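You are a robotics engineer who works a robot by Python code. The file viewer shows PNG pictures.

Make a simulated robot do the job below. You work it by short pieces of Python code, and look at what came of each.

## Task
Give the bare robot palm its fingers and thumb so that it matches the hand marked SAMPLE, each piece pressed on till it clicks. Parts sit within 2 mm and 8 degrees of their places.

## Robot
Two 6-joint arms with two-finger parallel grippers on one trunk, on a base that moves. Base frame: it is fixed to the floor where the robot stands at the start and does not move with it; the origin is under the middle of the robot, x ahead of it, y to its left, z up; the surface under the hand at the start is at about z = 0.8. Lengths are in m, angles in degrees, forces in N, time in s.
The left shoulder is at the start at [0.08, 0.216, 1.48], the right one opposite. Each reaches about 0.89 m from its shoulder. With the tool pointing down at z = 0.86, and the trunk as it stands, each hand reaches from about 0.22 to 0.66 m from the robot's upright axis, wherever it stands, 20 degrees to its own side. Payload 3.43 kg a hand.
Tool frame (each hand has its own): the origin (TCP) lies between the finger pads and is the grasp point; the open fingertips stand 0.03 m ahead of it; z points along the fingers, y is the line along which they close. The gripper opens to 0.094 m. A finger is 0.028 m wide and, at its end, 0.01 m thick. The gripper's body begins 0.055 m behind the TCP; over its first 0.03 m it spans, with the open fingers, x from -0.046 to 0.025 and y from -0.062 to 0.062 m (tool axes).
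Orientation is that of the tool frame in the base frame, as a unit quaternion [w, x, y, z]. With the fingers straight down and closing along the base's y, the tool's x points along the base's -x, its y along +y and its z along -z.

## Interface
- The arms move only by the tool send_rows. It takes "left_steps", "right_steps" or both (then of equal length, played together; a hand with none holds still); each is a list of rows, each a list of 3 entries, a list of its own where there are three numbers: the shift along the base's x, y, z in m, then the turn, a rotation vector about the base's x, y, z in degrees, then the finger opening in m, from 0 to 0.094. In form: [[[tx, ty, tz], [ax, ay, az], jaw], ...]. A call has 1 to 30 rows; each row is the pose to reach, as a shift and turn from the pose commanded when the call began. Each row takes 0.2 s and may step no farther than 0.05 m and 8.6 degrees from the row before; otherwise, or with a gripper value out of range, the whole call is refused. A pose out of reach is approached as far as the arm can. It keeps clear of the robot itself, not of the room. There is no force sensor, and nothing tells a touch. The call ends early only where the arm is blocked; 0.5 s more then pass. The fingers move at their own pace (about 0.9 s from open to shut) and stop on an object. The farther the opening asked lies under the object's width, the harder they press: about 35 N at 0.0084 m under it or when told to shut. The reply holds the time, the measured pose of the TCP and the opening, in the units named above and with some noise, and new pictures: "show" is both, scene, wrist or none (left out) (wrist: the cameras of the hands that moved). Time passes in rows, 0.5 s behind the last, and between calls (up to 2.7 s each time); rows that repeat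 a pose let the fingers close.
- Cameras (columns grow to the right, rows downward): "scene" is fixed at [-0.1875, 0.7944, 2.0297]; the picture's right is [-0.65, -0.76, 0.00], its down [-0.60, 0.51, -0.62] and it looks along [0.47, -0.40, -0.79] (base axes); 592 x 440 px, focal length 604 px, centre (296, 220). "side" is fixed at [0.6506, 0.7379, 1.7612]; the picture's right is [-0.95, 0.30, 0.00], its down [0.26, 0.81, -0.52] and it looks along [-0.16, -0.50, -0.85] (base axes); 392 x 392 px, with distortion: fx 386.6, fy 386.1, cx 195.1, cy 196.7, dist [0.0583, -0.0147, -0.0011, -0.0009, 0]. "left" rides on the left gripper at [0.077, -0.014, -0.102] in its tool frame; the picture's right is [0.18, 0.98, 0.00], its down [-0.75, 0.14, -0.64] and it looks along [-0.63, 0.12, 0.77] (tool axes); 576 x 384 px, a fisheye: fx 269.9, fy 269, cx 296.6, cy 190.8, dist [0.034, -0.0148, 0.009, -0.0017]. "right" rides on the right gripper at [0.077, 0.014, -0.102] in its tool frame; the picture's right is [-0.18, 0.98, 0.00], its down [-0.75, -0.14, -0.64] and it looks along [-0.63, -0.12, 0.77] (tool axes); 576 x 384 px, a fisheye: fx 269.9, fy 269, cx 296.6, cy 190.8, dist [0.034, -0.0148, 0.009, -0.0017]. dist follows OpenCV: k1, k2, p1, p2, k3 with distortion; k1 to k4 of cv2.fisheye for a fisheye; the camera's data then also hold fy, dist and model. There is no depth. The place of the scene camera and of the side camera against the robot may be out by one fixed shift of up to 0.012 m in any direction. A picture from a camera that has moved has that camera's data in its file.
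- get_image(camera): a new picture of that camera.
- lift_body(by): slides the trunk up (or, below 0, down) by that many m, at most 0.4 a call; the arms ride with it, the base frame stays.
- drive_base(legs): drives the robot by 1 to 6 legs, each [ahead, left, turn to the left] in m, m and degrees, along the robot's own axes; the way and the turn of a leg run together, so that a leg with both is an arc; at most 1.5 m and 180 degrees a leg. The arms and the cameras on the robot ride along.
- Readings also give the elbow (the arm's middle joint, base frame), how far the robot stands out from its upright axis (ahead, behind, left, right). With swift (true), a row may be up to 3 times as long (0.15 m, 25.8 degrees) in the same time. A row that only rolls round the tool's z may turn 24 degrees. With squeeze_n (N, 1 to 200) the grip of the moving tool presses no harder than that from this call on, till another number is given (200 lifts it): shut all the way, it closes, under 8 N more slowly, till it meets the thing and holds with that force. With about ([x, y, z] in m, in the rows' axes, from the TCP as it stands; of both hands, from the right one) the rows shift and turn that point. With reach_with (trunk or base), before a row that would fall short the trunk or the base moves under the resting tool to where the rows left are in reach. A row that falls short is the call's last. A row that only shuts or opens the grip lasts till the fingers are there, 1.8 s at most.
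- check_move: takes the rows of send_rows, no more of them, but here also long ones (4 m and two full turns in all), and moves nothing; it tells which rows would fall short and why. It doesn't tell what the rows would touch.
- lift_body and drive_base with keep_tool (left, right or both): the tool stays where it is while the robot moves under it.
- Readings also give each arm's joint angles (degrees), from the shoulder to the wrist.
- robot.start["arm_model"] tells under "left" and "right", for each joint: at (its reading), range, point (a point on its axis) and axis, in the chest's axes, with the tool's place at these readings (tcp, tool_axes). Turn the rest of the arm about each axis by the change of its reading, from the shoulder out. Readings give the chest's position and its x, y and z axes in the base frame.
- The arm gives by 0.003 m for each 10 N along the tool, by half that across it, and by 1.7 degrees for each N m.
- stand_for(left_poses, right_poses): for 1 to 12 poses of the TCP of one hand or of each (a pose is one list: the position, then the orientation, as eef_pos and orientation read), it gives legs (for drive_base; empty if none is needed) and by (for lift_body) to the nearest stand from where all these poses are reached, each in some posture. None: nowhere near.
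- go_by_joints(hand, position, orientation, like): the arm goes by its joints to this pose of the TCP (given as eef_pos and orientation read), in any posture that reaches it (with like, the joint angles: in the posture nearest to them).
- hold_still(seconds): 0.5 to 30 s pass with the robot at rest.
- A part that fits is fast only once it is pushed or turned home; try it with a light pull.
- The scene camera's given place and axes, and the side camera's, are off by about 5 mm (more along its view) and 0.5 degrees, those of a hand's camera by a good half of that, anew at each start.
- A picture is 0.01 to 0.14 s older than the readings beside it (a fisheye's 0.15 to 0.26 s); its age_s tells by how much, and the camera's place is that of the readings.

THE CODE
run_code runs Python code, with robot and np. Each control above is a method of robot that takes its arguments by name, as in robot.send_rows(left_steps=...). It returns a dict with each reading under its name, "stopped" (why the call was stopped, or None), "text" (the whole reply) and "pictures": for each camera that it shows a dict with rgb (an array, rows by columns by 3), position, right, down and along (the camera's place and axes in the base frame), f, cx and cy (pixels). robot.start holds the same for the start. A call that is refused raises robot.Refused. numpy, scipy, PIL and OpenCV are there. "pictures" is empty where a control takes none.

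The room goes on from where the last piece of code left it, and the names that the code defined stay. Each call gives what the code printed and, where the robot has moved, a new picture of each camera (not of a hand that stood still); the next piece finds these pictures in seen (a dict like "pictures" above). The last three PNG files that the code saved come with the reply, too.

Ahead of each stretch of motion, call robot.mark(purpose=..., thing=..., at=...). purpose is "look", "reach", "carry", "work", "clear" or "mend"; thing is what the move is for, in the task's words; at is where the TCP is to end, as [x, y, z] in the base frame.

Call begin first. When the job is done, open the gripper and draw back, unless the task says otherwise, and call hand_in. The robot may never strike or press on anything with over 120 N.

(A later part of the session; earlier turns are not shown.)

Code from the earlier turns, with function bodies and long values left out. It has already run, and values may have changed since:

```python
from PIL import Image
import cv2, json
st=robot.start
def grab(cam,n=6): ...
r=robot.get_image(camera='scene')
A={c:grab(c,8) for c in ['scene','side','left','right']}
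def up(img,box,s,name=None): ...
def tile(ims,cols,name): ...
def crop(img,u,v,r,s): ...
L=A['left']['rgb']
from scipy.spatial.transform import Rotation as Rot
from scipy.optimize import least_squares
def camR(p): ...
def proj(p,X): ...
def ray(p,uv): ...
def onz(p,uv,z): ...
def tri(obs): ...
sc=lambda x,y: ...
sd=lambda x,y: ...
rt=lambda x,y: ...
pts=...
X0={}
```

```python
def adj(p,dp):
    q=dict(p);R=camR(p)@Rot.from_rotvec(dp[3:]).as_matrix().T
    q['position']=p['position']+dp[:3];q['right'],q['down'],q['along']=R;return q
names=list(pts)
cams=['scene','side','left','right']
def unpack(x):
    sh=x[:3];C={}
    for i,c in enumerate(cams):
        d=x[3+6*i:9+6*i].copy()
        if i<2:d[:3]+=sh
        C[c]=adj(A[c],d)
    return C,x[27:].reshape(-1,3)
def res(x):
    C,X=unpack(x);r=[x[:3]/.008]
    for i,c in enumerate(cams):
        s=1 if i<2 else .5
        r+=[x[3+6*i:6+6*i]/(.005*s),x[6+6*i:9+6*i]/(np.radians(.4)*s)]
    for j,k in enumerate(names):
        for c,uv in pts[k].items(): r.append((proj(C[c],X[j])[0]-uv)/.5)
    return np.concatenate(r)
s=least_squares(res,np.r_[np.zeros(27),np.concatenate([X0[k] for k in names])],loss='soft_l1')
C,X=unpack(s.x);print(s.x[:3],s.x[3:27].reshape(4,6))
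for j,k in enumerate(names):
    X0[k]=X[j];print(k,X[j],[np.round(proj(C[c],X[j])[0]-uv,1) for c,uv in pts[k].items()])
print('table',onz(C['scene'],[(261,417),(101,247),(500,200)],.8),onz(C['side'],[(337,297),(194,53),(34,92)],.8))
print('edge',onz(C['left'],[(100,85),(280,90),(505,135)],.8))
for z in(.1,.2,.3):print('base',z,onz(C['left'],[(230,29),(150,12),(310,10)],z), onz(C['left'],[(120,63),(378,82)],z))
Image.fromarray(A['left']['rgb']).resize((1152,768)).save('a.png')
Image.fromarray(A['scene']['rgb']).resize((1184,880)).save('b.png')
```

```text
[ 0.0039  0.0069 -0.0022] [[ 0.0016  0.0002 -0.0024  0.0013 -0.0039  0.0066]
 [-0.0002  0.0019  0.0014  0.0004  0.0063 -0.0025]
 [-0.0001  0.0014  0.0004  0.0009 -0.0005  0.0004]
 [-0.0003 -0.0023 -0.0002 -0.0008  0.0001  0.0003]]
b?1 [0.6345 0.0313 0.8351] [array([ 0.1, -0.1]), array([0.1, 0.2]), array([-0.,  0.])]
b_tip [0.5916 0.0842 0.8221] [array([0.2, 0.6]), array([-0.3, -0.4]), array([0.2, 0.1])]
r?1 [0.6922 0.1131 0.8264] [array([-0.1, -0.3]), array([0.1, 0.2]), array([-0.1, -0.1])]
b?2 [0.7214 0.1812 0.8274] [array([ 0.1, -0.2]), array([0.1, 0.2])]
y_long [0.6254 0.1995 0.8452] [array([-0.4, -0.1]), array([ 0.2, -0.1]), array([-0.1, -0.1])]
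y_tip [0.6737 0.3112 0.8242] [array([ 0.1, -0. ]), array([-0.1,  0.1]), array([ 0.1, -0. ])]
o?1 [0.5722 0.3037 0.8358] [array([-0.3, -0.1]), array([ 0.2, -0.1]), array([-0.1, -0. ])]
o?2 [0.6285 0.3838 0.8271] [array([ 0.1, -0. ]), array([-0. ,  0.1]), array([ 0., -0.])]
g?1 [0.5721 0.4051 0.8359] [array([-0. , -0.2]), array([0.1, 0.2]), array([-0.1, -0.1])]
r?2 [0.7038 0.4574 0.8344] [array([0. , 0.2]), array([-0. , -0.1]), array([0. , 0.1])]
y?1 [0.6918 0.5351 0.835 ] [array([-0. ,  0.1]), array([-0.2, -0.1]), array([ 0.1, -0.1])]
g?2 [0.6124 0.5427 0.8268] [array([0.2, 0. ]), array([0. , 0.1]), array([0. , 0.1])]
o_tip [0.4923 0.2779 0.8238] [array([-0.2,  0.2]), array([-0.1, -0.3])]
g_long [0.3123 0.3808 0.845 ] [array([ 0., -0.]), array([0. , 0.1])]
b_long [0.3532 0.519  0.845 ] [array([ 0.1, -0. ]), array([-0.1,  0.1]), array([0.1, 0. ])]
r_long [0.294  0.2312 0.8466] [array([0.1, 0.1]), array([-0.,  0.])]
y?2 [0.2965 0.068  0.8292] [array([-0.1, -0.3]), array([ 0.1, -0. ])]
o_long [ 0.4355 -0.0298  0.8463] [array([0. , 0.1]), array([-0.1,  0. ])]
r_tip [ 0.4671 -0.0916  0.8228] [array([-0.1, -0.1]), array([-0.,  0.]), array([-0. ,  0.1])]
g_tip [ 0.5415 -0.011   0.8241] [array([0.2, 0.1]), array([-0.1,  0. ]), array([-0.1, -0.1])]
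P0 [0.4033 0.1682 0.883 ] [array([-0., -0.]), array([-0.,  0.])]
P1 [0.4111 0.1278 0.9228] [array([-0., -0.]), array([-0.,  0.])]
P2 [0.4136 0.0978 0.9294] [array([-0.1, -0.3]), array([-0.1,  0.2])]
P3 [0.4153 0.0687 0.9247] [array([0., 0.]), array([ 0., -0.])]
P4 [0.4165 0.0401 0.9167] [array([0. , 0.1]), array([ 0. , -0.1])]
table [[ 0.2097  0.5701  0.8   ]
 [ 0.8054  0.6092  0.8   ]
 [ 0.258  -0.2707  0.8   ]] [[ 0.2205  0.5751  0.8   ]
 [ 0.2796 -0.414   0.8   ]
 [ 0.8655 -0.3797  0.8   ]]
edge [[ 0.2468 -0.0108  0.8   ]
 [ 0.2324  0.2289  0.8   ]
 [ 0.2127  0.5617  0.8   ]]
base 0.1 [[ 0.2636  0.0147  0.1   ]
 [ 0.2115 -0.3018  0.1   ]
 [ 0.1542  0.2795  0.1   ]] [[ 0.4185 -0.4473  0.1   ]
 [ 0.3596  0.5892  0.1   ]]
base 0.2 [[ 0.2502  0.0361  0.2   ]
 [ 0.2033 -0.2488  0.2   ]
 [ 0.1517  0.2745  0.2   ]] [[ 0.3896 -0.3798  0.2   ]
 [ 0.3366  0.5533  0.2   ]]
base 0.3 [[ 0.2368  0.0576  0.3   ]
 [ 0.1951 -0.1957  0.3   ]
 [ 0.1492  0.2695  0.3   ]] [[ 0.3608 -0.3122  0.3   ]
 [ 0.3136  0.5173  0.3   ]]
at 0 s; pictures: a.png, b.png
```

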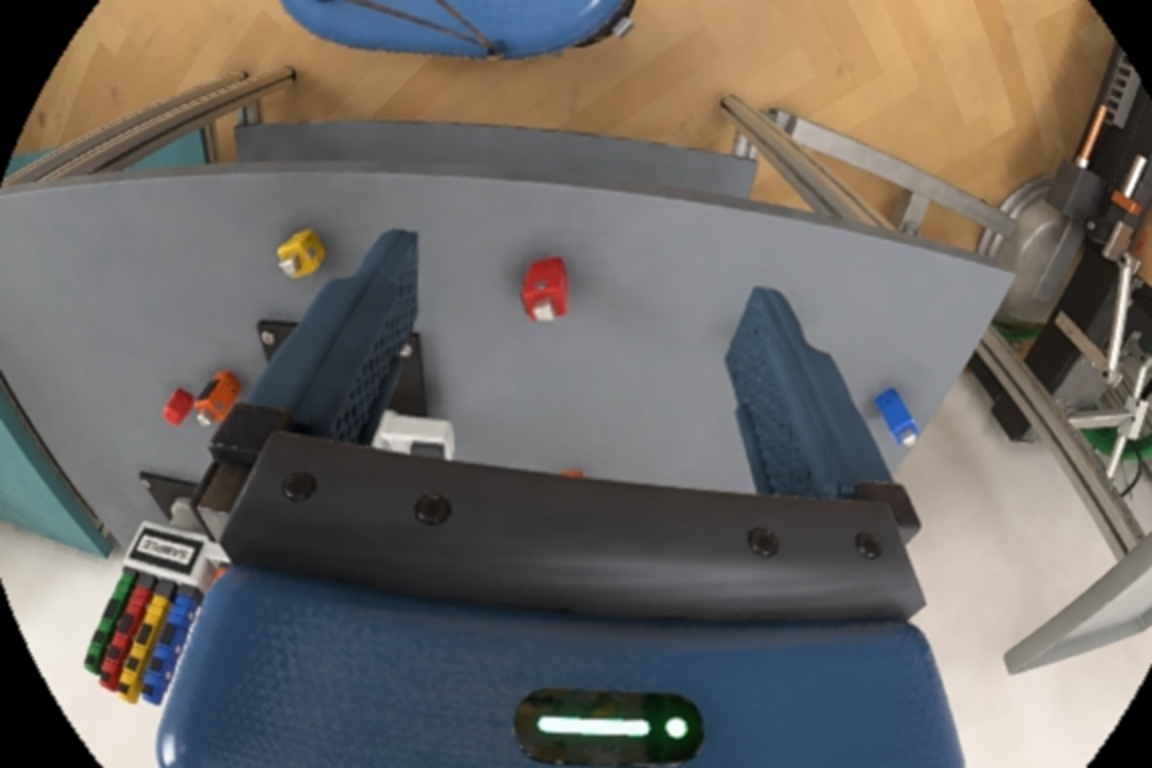

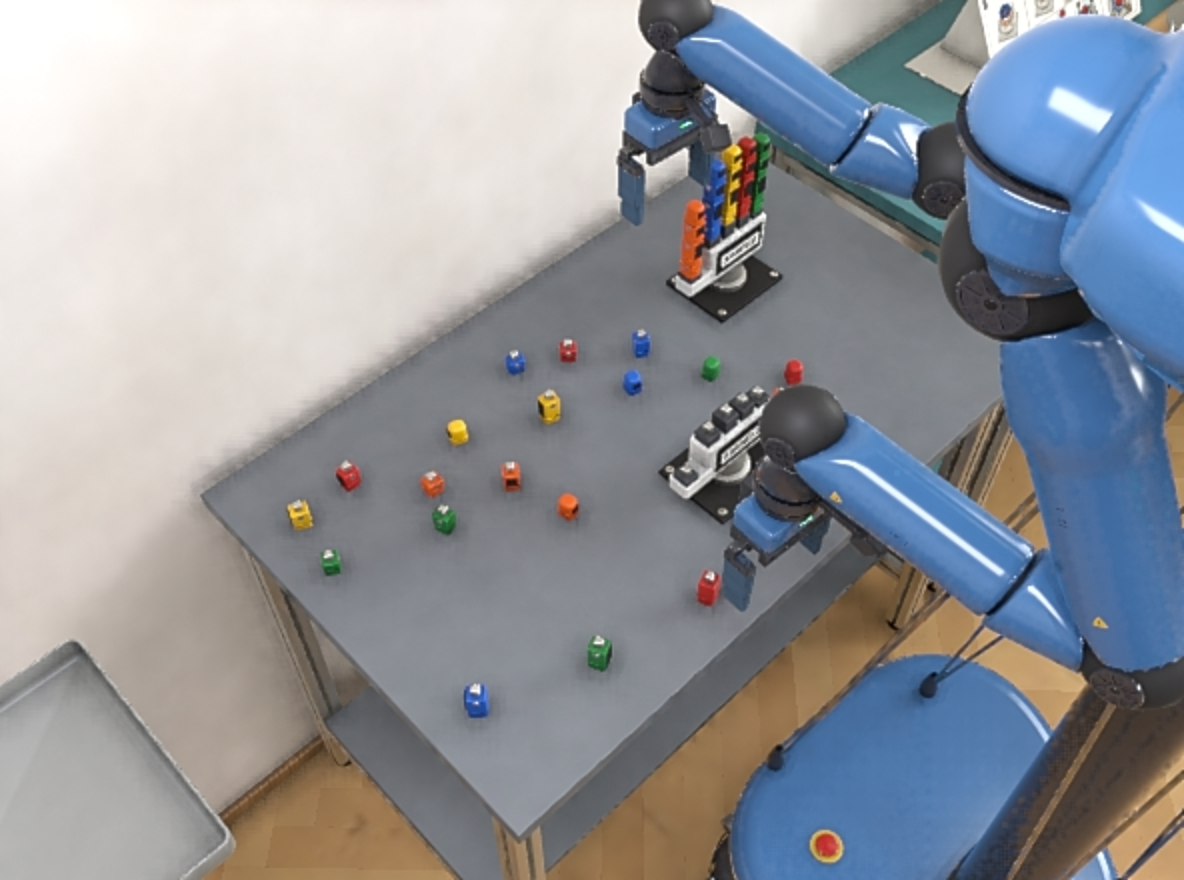

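```python
lib=r'''
import numpy as np, cv2
from scipy.optimize import least_squares
def prism(poly0,z0,poly1,z1):
    n=len(poly0);V=np.r_[np.c_[poly0,np.full(n,z0)],np.c_[poly1,np.full(n,z1)]]
    F=[[i,(i+1)%n,n+(i+1)%n,n+i] for i in range(n)]+[list(range(n,2*n))]
    return V,F
def rect(a,b,c=0,x0=0):
    if c==0: return np.array([[a,-b],[a,b],[-a,b],[-a,-b]])+[x0,0]
    return np.array([[a,-b+c],[a,b-c],[a-c,b],[-a+c,b],[-a,b-c],[-a,-b+c],[-a+c,-b],[a-c,-b]])+[x0,0]
def trap(g,s=0): return np.array([[g['pf']-s,-g['pn']+s*.8],[g['pf']-s,g['pn']-s*.8],[-g['pb']+s,g['pw']-s*1.2],[-g['pb']+s,-g['pw']+s*1.2]])
'''
exec(lib)
G=dict(a=.0115,b=.010,c=.002,hp=.007,pf=.004,pb=.004,pn=.003,pw=.005,padw=.007,padt=.001)
KH={'k':.020,'l':.039,'m':.029,'t':.024}
PADZ={'l':(.012,.033),'m':(.011,.022),'t':(.009,.016)}
def model(kind,g=None,H=None):
    g=g or G;H=H or KH[kind];parts=[]
    r=rect(g['a'],g['b'],g['c'])
    if kind=='t':
        parts.append(('body',)+prism(r,0,r,H-.006));parts.append(('cap',)+prism(r,H-.006,rect(g['a']-.003,g['b']-.003,g['c']),H))
    else:
        parts.append(('body',)+prism(r,0,r,H));parts.append(('peg',)+prism(trap(g),H,trap(g),H+g['hp']))
    if kind in PADZ:
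        q=rect(g['padt']/2,g['padw'],0,g['a']+g['padt']/2)
        parts.append(('pad',)+prism(q,PADZ[kind][0],q,PADZ[kind][1]))
    return parts
def Rz(a): c,s=np.cos(a),np.sin(a);return np.array([[c,-s,0],[s,c,0],[0,0,1]])
SS=6
def render(p,parts,pos,R,box):
    x0,y0,x1,y1=box;lab=np.zeros(((y1-y0)*SS,(x1-x0)*SS),np.uint8)
    cl=R.T@(p['position']-pos);names=['bg'];order=[]
    ids={}
    for nm,V,F in parts:
        ids[nm]=len(names);names+=[nm+('T' if i==len(F)-1 else str(i)) for i in range(len(F))]
        if nm=='pad' and cl[0]<V[:,0].min(): order.insert(0,(nm,V,F))
        else: order.append((nm,V,F))
    for nm,V,F in order:
        uv=(proj(p,V@R.T+pos)-[x0,y0]+.5)*SS-.5
        for i,f in enumerate(F):
            n=np.cross(V[f[1]]-V[f[0]],V[f[2]]-V[f[1]])
            if n@(cl-V[f[0]])>0: cv2.fillConvexPoly(lab,np.round(uv[f]*16).astype(np.int32),ids[nm]+i,8,4)
    return lab,names
def cover(lab,n,sig):
    h,w=lab.shape[0]//SS,lab.shape[1]//SS
    idx=(np.arange(lab.shape[0])//SS)[:,None]*w+(np.arange(lab.shape[1])//SS)[None,:]
    M=np.bincount((idx*n+lab).ravel(),minlength=h*w*n).reshape(h,w,n).astype(np.float32)/SS**2
    return cv2.GaussianBlur(M,(0,0),sig,borderType=cv2.BORDER_REPLICATE).reshape(h*w,n)
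COL={'o':(215,85,35),'b':(35,85,195),'y':(220,175,30),'r':(190,35,40),'g':(35,125,55)}
def prior_col(names,col,bg):
    out=[]
    for n in names:
        out.append(bg if n=='bg' else (225,222,212) if n=='pegT' else (150,145,135) if n.startswith('peg') else (40,38,38) if n.startswith('pad') else COL[col])
    return np.array(out,float)
def resid(p,parts,pos,R,box,col,lam=1.0,ret=False):
    x0,y0,x1,y1=box;I=p['rgb'][y0:y1,x0:x1].reshape(-1,3).astype(np.float32)
    lab,names=render(p,parts,pos,R,box);M=cover(lab,len(names),.6)
    c0=prior_col(names,col,np.median(I,0))
    L=np.array([lam*(5 if n.startswith('pad') else 1) for n in names])
    c=c0+np.linalg.solve(M.T@M+np.diag(L),M.T@(I-M@c0))
    if ret: return (M@c).reshape(y1-y0,x1-x0,3)
    return np.r_[(M@c-I).ravel(),(np.sqrt(L)[:,None]*(c-c0)).ravel()]
def boxof(p,pos,H,m=3):
    pts_=np.array([[x,y,z] for x in(-.015,.015) for y in(-.015,.015) for z in(0,H+.005)])+pos
    uv=proj(p,pts_);h,w=p['rgb'].shape[:2]
    return (max(0,int(uv[:,0].min()-m)),max(0,int(uv[:,1].min()-m)),min(w,int(uv[:,0].max()+m+1)),min(h,int(uv[:,1].max()+m+1)))
def lm(f,x,step,it=8):
    x=np.array(x,float);step=np.array(step,float);r=f(x);lam=1e-3
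    for k in range(it):
        J=np.stack([(f(x+np.eye(len(x))[i]*step[i])-f(x-np.eye(len(x))[i]*step[i]))/2 for i in range(len(x))],1)
        Hh=J.T@J;ok=False
        for t in range(5):
            d=-np.linalg.solve(Hh+lam*np.diag(np.diag(Hh))+1e-6*np.eye(len(x)),J.T@r);best=None
            for mlt in (1,2):
                r2=f(x+d*step*mlt)
                if r2@r2<r@r and (best is None or r2@r2<best[1]@best[1]): best=(x+d*step*mlt,r2)
            if best is not None: x,r=best;lam/=3;ok=True;break
            lam=lam*10+.01
        if not ok or np.abs(d).max()<.03:break
    return x,r@r
ren={'b?2':'bk','b_long':'bl','b?1':'bm','b_tip':'bt','r?1':'rk','r_long':'rl','r?2':'rm','r_tip':'rt','y?2':'yk','y_long':'yl','y?1':'ym','y_tip':'yt','o?2':'ok','o_long':'ol','o?1':'om','o_tip':'ot','g?2':'gk','g_long':'gl','g?1':'gm','g_tip':'gt'}
PC={};ims=[]
import time;t0=time.time()
for k,n in ren.items():
    views=[C[c] for c in pts[k]];pos=np.r_[X0[k][:2],.8];parts=model(n[1]);bx=[boxof(p,pos,KH[n[1]],1) for p in views]
    f=lambda x:np.concatenate([resid(p,parts,np.r_[x[:2],.8],Rz(x[2]),b,n[0]) for p,b in zip(views,bx)])
    cs=[(np.sum(f(np.r_[pos[:2],np.radians(a)])**2),a) for a in range(0,360,10)]
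    a0=min(cs)[1];out=[]
    for da in(0,90,180,270):
        x,c=lm(f,np.r_[pos[:2],np.radians(a0+da)],[.0005,.0005,.05],4);out.append((c,x))
    out.sort(key=lambda t:t[0]);x=out[0][1];PC[n]=np.r_[x[:2],np.degrees(x[2])%360]
    print(n,PC[n],[(int(np.degrees(o[1][2])%360),round(o[0]/out[0][0],2)) for o in out[1:]])
print(time.time()-t0)
```

```text
bk [  0.7207   0.1812 246.46  ] [(71, np.float64(1.03)), (161, np.float64(1.03)), (347, np.float64(1.06))]
bl [ 0.353   0.52   53.1045] [(323, np.float64(1.12)), (232, np.float64(1.12)), (141, np.float64(1.13))]
bm [  0.6347   0.0312 332.8414] [(239, np.float64(1.17)), (63, np.float64(1.19)), (152, np.float64(1.3))]
bt [  0.5916   0.0842 260.9305] [(169, np.float64(1.02)), (345, np.float64(1.06)), (77, np.float64(1.1))]
rk [  0.6916   0.1135 234.2168] [(140, np.float64(1.05)), (325, np.float64(1.07)), (53, np.float64(1.14))]
rl [  0.2945   0.2307 292.7693] [(203, np.float64(1.2)), (26, np.float64(1.21)), (113, np.float64(1.22))]
rm [ 0.7037  0.4582 91.9901] [(0, np.float64(1.16)), (272, np.float64(1.22)), (183, np.float64(1.37))]
rt [  0.4657  -0.0898 320.4219] [(229, np.float64(1.09)), (44, np.float64(1.1)), (139, np.float64(1.11))]
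yk [ 0.2973  0.0683 25.415 ] [(113, np.float64(1.01)), (290, np.float64(1.02)), (203, np.float64(1.07))]
yl [ 0.6248  0.2002 80.835 ] [(348, np.float64(1.23)), (261, np.float64(1.38)), (166, np.float64(1.46))]
ym [ 0.6909  0.5359 73.2489] [(341, np.float64(1.21)), (253, np.float64(1.27)), (160, np.float64(1.28))]
yt [ 0.6745  0.3119 70.8567] [(339, np.float64(1.2)), (156, np.float64(1.39)), (251, np.float64(1.39))]
ok [  0.6285   0.3843 271.1462] [(93, np.float64(1.08)), (0, np.float64(1.11)), (180, np.float64(1.12))]
ol [  0.4351  -0.0298 205.5173] [(297, np.float64(1.06)), (28, np.float64(1.06)), (119, np.float64(1.09))]
om [  0.5711   0.3047 147.3066] [(54, np.float64(1.21)), (329, np.float64(1.21)), (237, np.float64(1.31))]
ot [  0.4921   0.278  198.5048] [(288, np.float64(1.02)), (16, np.float64(1.04)), (109, np.float64(1.18))]
gk [  0.6125   0.5428 333.7701] [(152, np.float64(1.1)), (241, np.float64(1.11)), (63, np.float64(1.16))]
gl [  0.3107   0.3819 208.1725] [(27, np.float64(1.13)), (300, np.float64(1.25)), (106, np.float64(1.3))]
gm [ 0.5729  0.4057 20.8012] [(289, np.float64(1.1)), (115, np.float64(1.11)), (199, np.float64(1.13))]
gt [  0.5426  -0.0103 288.3012] [(108, np.float64(1.05)), (17, np.float64(1.13)), (200, np.float64(1.16))]
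31.91505765914917
at 0 s; pictures: none, as the robot has not moved
```

```python
print(tri([(C['scene'],(388,380)),(C['left'],(248,26))]))
print('shelf',tri([(C['scene'],(272,436)),(C['left'],(378,82))]))
robot.mark(purpose='reach',thing='finger pieces on the table',at=[0.267,0.342,1.0])
r=robot.drive_base(legs=[[0.06,0.10,0]])
print(r['text'])
```

```text
(array([0.2239, 0.1003, 0.2593]), [array([-1.1, -0.5]), array([-0.3, -1.1])])
shelf (array([0.2956, 0.4962, 0.3563]), [array([-1.2, -1.4]), array([ 0.2, -1.7])])
time: 5.6
left_eef_pos: [0.2634, 0.3374, 1.0001]
left_orientation: [0.001, 0.0, 1.0, 0.0]
left_opening: 0.0938
left_joint angles: [11.9, -36.8, 0.0, 140.2, 0.0, -103.4, -11.9]
left_elbow: [-0.0457, 0.2692, 1.165]
right_eef_pos: [0.649, 0.1375, 1.1331]
right_orientation: [0.0, 0.0, 1.0, -0.001]
right_opening: 0.0937
right_joint angles: [-26.9, 42.3, 0.0, 72.7, 0.0, -115.0, 26.8]
right_elbow: [0.376, 0.0008, 1.2363]
trunk travel left (down, up): [-0.811, 0.029]
robot x, y, heading: [0.0572, 0.0905, 0.0]
stands out: [0.645, 0.388, 0.366, 0.366]
chest position: [0.0568, 0.0937, 1.4789]
chest axes: [[1.0, -0.0008, -0.0002], [0.0008, 1.0, -0.0001], [0.0002, 0.0001, 1.0]]
stopped in leg 1: the robot was blocked (the scanner: something stands in the base's way); the commanded pose is now the measured one
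at 6 s; pictures: scene, right, left, side
```

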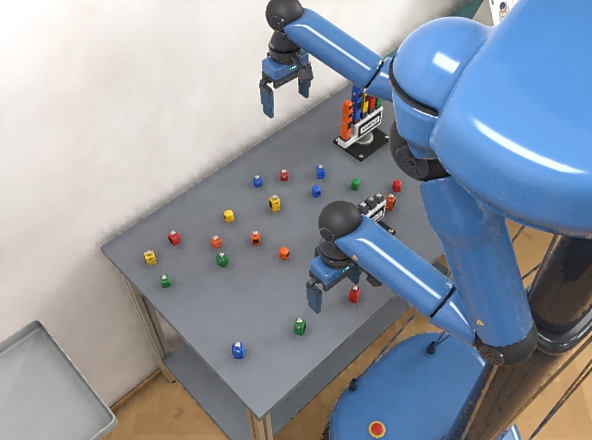

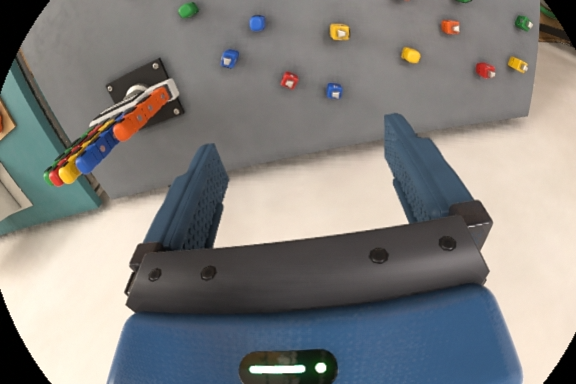

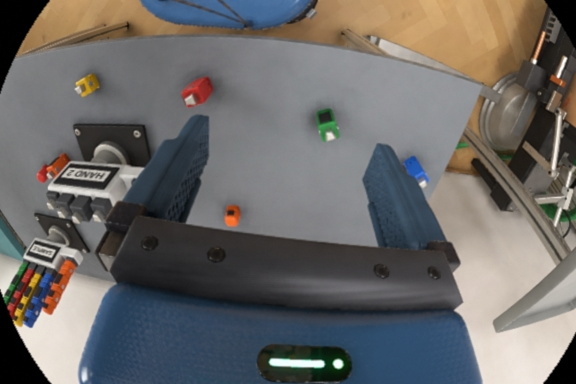

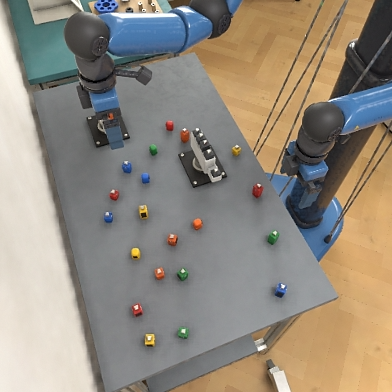

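```python
def grab(cam,n=6,verbose=False):
    ims=[];ps=[];Rs=[]
    for i in range(n):
        p=robot.get_image(camera=cam)['pictures'][cam]; ims.append(p['rgb'].astype(np.float32));ps.append(p['position']);Rs.append(camR(p))
    p=dict(p); p['rgb']=np.clip(np.mean(ims,0)+.5,0,255).astype(np.uint8)
    p['position']=np.mean(ps,0);p['right'],p['down'],p['along']=np.mean(Rs,0)
    if verbose: print(np.array(ps),np.std(Rs,0),np.std(ims,0).mean())
    return p
B={c:grab(c,8,c=='left') for c in ['scene','side','left','right']}
up(B['left']['rgb'],(0,60,240,330),4.5,'a.png')
up(B['right']['rgb'],(30,0,360,200),4,'b.png')
L=B['left']['rgb'];Rr=B['right']['rgb']
tile([crop(L,197,93,22,9),crop(L,328,124,22,9),crop(L,87,85,22,9),crop(L,232,215,22,9),crop(Rr,334,92,14,14),crop(Rr,290,80,14,14),crop(Rr,339,32,14,14),crop(Rr,229,59,14,14),crop(Rr,451,28,14,14)],3,'c.png')
```

```text
[[0.1846 0.3215 1.1012]
 [0.1846 0.3215 1.1012]
 [0.1846 0.3215 1.1012]
 [0.1846 0.3215 1.1012]
 [0.1846 0.3215 1.1012]
 [0.1846 0.3215 1.1012]
 [0.1846 0.3215 1.1012]
 [0.1846 0.3215 1.1012]] [[0. 0. 0.]
 [0. 0. 0.]
 [0. 0. 0.]] 6.043337
at 6 s; pictures: a.png, b.png, c.png
```

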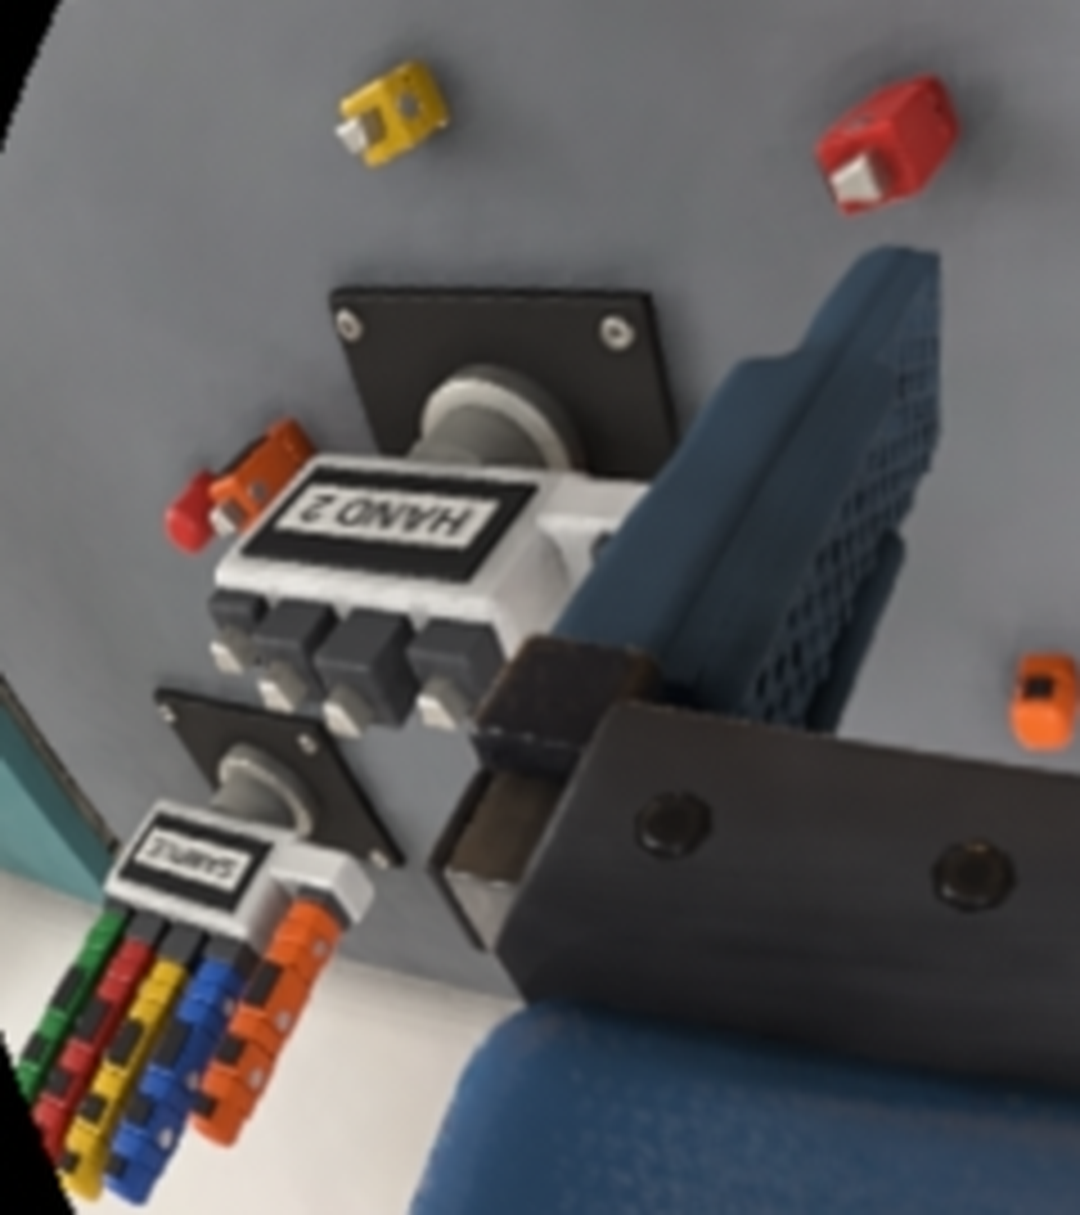

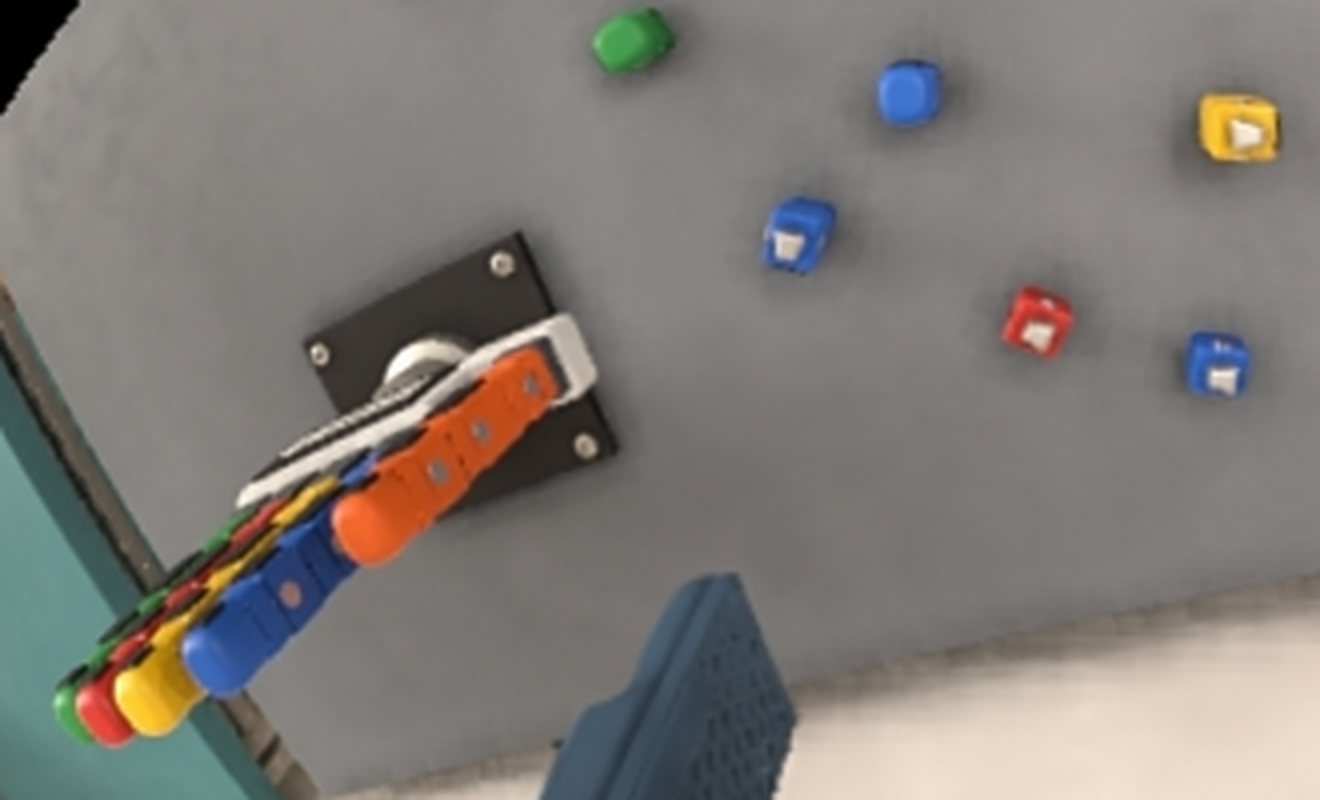

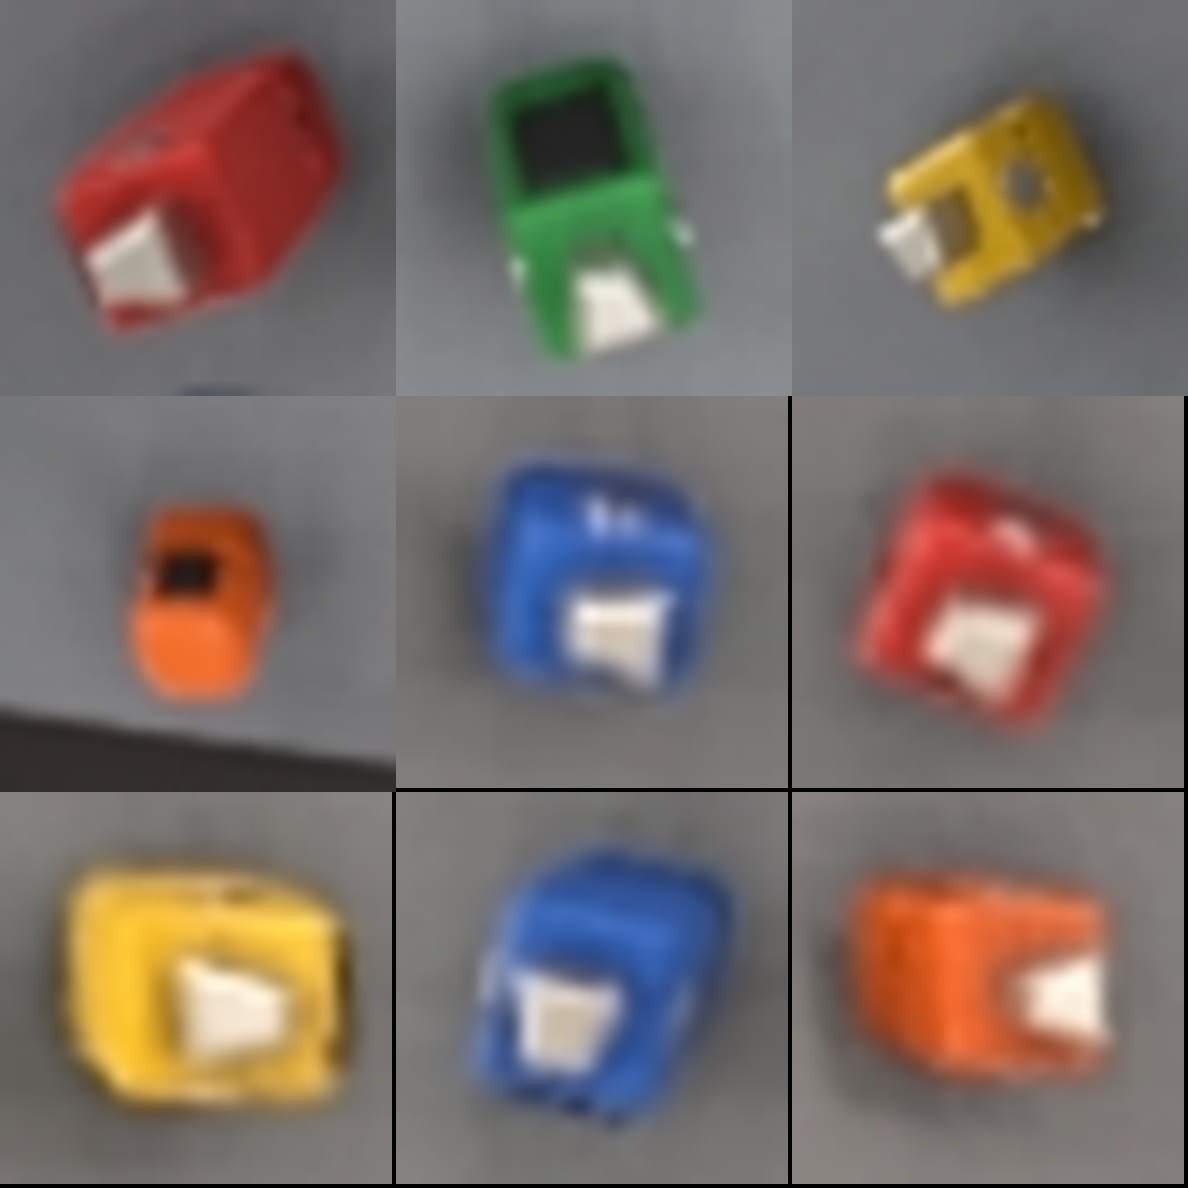

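```python
for c in('left','right'):
    print(seen[c]['position'],B[c]['position'],r[c+'_eef_pos'],np.array(r[c+'_eef_pos'])-B[c]['position'],np.array(st[c+'_eef_pos'])-A[c]['position'], A[c]['position'],st['pictures'][c]['position'])
    print(camR(B[c]),camR(A[c]))
print(r['left_eef_pos'],r['left_orientation'],r['left_joint angles'])
c=robot.check_move(left_steps=[[[0.365,0.047,-0.10],[0,0,1],0.046],[[0.365,0.047,-0.165],[0,0,1],0.046]],right_steps=[[[-0.385,-0.29,-0.10],[0,0,0],0.094]]*2)
print(c)
for n in ['ok','rl','gl','yk','ot','bk','rk','yl']:
    X=np.r_[PC[n][:2],.8+KH[n[1]]+.007];print(n,proj(B['left'],X),proj(B['right'],X))
```

```text
[0.1846 0.3215 1.1012] [0.1846 0.3215 1.1012] [0.2634, 0.3374, 1.0001] [ 0.0788  0.0159 -0.1011] [ 0.0778  0.0141 -0.101 ] [0.1295 0.2279 1.1007] [0.1295 0.2279 1.1007]
[[-0.1837  0.983  -0.0005]
 [ 0.7536  0.1411  0.642 ]
 [ 0.6311  0.1176 -0.7667]] [[-0.1833  0.9831 -0.0015]
 [ 0.7536  0.1415  0.6419]
 [ 0.6312  0.1165 -0.7668]]
[0.5698 0.1506 1.234 ] [0.5698 0.1506 1.234 ] [0.649, 0.1375, 1.1331] [ 0.0792 -0.0131 -0.1009] [ 0.0769 -0.0127 -0.1009] [0.5154 0.0571 1.2335] [0.5154 0.0571 1.2335]
[[ 0.1845  0.9828 -0.0025]
 [ 0.7534 -0.1398  0.6425]
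 [ 0.6311 -0.1204 -0.7663]] [[ 0.1822  0.9833 -0.0004]
 [ 0.7534 -0.1394  0.6426]
 [ 0.6318 -0.1173 -0.7662]]
[0.2634, 0.3374, 1.0001] [0.001, 0.0, 1.0, 0.0] [11.9, -36.8, 0.0, 140.2, 0.0, -103.4, -11.9]
{'stopped': None, 'text': 'right hand would fall short: row 1, 2 (row 1: joint 5 at its end (1 is at the shoulder); short by 0.49 m and 0.0 degrees; another posture of the arm reaches the last pose; with reach_with the robot looks for a place from which the rows are in reach)', 'right hand would fall short': 'row 1, 2 (row 1: joint 5 at its end (1 is at the shoulder); short by 0.49 m and 0.0 degrees; another posture of the arm reaches the last pose; with reach_with the robot looks for a place from which the rows are in reach)', 'pictures': {}}
ok [[286.2908 278.3067]] [[454.3417  28.0937]]
rl [[190.2047  99.7714]] [[ 319.828  -183.8334]]
gl [[330.6931 134.3932]] [[ 433.5971 -169.9631]]
yk [[79.9142 89.1695]] [[ 198.8203 -150.0215]]
ot [[230.6047 225.3991]] [[381.1479 -61.7541]]
bk [[187.4642 286.6778]] [[334.2695  93.9881]]
rk [[155.8631 274.1046]] [[288.0897  83.6786]]
yl [[188.179  272.3016]] [[340.5373  33.7315]]
at 6 s; pictures: scene, side
```

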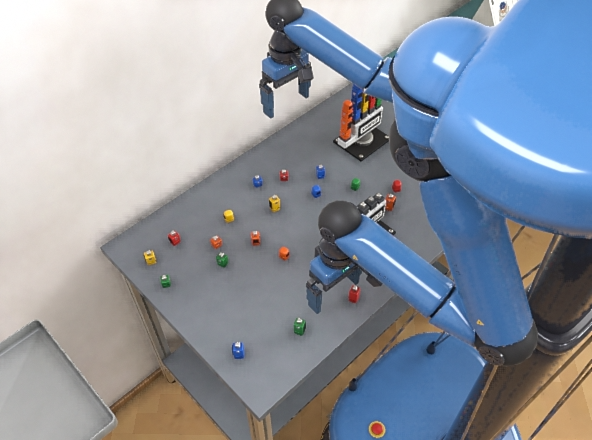

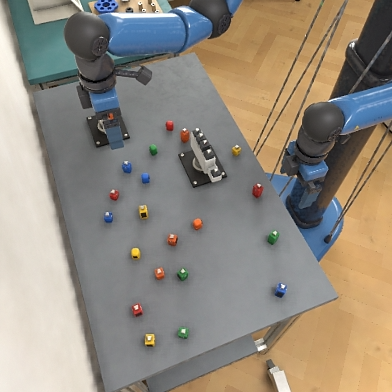

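```python
def Rtool(psi,lam=0):
    a,l=np.radians(psi),np.radians(lam);xh=np.array([np.cos(a),np.sin(a),0]);Z=np.array([0,0,1.])
    x=np.cos(l)*xh-np.sin(l)*Z;z=-np.cos(l)*Z-np.sin(l)*xh
    return np.stack([x,np.cross(z,x),z],1)
CMD={'left':np.array([0.2624,0.3358,1.0001,180.,0,0.094]),'right':np.array([0.647,0.137,1.133,180.,0,0.094])}  # x y z psi lean jaw
def chaikin(W,n=3,rad=0.03):
    W=np.array(W,float);out=[W[0]]
    for i in range(1,len(W)-1):
        a,b,c=W[i-1],W[i],W[i+1]
        la=np.linalg.norm((a-b)[:3])+1e-9;lc=np.linalg.norm((c-b)[:3])+1e-9
        ra=min(rad,la*.5)/la;rc=min(rad,lc*.5)/lc
        p0=b+(a-b)*ra;p2=b+(c-b)*rc
        out+=[(1-t)**2*p0+2*t*(1-t)*b+t*t*p2 for t in np.linspace(0,1,9)]
    out.append(W[-1]);return np.array(out)
def plan(hand,wps,v=0.047,w=8.2,N=None,rad=0.03):
    W=chaikin([CMD[hand]]+[np.array(x,float) for x in wps],rad=rad)
    d=np.diff(W,axis=0);cost=np.maximum(np.linalg.norm(d[:,:3],axis=1)/v,np.hypot(d[:,3],d[:,4])/w)+1e-9
    s=np.r_[0,np.cumsum(cost)];n=1
    def prof(n):
        return np.array([min(1,(min(i,n-1-i)+.8)/2.2) for i in range(n)])
    while prof(n).sum()<s[-1]:n+=1
    n=max(n,N or 1);u=np.cumsum(prof(n));u=u/u[-1]*s[-1]
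    return np.stack([np.interp(u,s,W[:,k]) for k in range(6)],1)
def torows(hand,Pth):
    c=CMD[hand];R0=Rtool(c[3],c[4]);rows=[];prev=np.zeros(3)
    for q in Pth:
        rv=Rot.from_matrix(Rtool(q[3],q[4])@R0.T).as_rotvec();n=np.linalg.norm(rv)
        if n>1e-6:
            alt=rv*(1-2*np.pi/n)
            if np.linalg.norm(alt-prev)<np.linalg.norm(rv-prev):rv=alt
        prev=rv
        rows.append([[float(x) for x in q[:3]-c[:3]],[float(x) for x in np.degrees(rv)],float(np.clip(q[5],0,.094))])
    return rows
LOG=[]
def qR(q): return Rot.from_quat([q[1],q[2],q[3],q[0]]).as_matrix()
def send(Pl=None,Pr=None,check=True,**kw):
    a={}
    if Pl is not None:a['left_steps']=torows('left',Pl)
    if Pr is not None:a['right_steps']=torows('right',Pr)
    if check:
        c=robot.check_move(**a)
        if 'short' in c['text'] and 'would fall short' in c['text']: print('CHECK:',c['text']);return None
    r=robot.send_rows(**a,**kw)
    if r['stopped']: print('STOPPED',r['stopped'],r['text'])
    else:
        if Pl is not None:CMD['left']=np.array(Pl[-1],float)
        if Pr is not None:CMD['right']=np.array(Pr[-1],float)
    cam=robot.get_image(camera='left')['pictures']['left']
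    LOG.append(dict(cmd=CMD['left'].copy(),pos=np.array(r['left_eef_pos']),R=qR(r['left_orientation']),cp=cam['position'],cR=camR(cam),t=r['time'],op=r['left_opening'],j=r['left_joint angles'],chest=r['chest position']))
    print('t',r['time'],'cmd',CMD['left'],'meas',r['left_eef_pos'],'open',r['left_opening'],'chest z',r['chest position'][2],'j',r['left_joint angles'])
    return r
Pr=plan('right',[[0.58,0.10,1.055,180,0,.094],[0.48,0.03,1.005,180,0,.094],[0.34,-0.10,1.0,180,0,.094],[0.264,-0.148,1.035,180,0,.094]])
Pl=plan('left',[[0.55,0.375,0.95,181,0,.05],[0.6285,0.3843,0.895,181,0,.046]],N=len(Pr),rad=.1)
print(len(Pl),len(Pr))
robot.mark(purpose='reach',thing='orange thumb knuckle piece',at=[0.6285,0.3843,0.895])
r=send(Pl,Pr)
if r: print(r['text'])
```

```text
13 13
t 8.8 cmd [  0.6285   0.3843   0.895  181.       0.       0.046 ] meas [0.6286, 0.3844, 0.8947] open 0.0499 chest z 1.4789 j [8.7, 25.1, 0.0, 59.4, 0.1, -84.5, -7.8]
time: 8.8
left_eef_pos: [0.6286, 0.3844, 0.8947]
left_orientation: [0.0, -0.007, 1.0, -0.001]
left_opening: 0.0499
left_joint angles: [8.7, 25.1, 0.0, 59.4, 0.1, -84.5, -7.8]
left_elbow: [0.3194, 0.339, 1.1675]
right_eef_pos: [0.2636, -0.1476, 1.0349]
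right_orientation: [0.0, 0.0, 1.0, -0.001]
right_opening: 0.0937
right_joint angles: [11.3, -35.1, 0.0, 146.0, 0.0, -110.8, -11.4]
right_elbow: [-0.0407, -0.0866, 1.1614]
left joints allow a turn about the tool's z of: [160.0, -180.0]
right joints allow a turn about the tool's z of: [180.0, -160.0]
trunk travel left (down, up): [-0.811, 0.029]
robot x, y, heading: [0.0572, 0.0905, 0.0]
stands out: [0.62, 0.388, 0.366, 0.366]
chest position: [0.0566, 0.0935, 1.4789]
chest axes: [[1.0, -0.0007, 0.0], [0.0007, 1.0, 0.0001], [0.0, -0.0001, 1.0]]
at 9 s; pictures: scene, right, left, side
```

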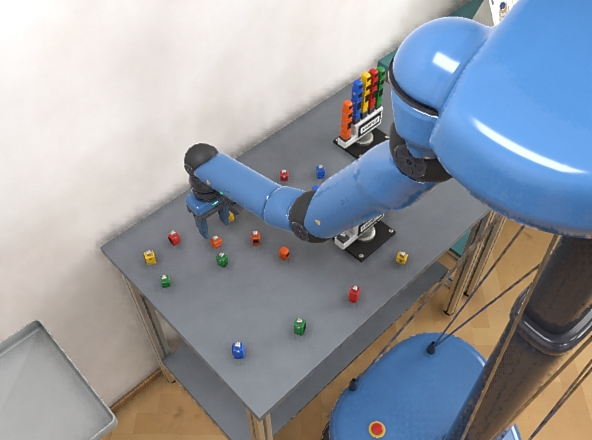

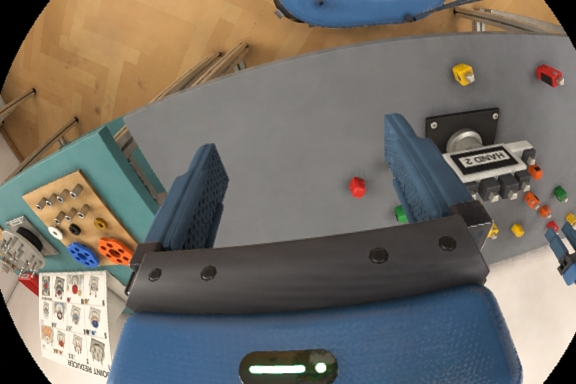

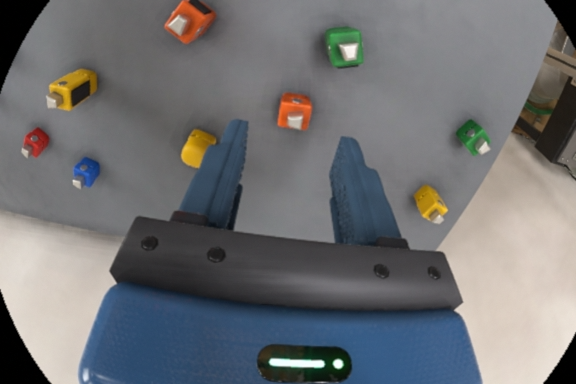

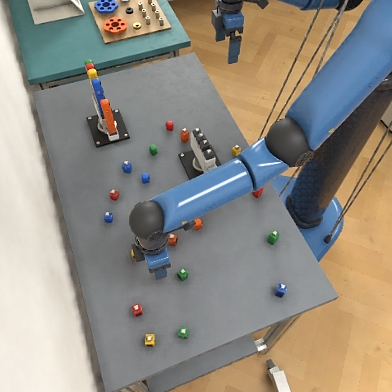

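```python
V1=grab('left',10);R1=grab('right',10);S1=grab('scene',6);D1=grab('side',6)
print(V1['position'],LOG[-1]['cp'],seen['left']['position'])
L=V1['rgb']
tile([crop(L,295,112,30,8),crop(L,344,47,30,8),crop(L,190,25,30,8),crop(L,72,90,30,8),crop(L,472,137,30,8),crop(L,430,203,30,8)],3,'a.png')
up(R1['rgb'],(415,50,576,245),6,'b.png')
```

```text
[0.5529 0.3673 0.9955] [0.5529 0.3673 0.9955] [0.5529 0.3673 0.9955]
at 9 s; pictures: a.png, b.png
```

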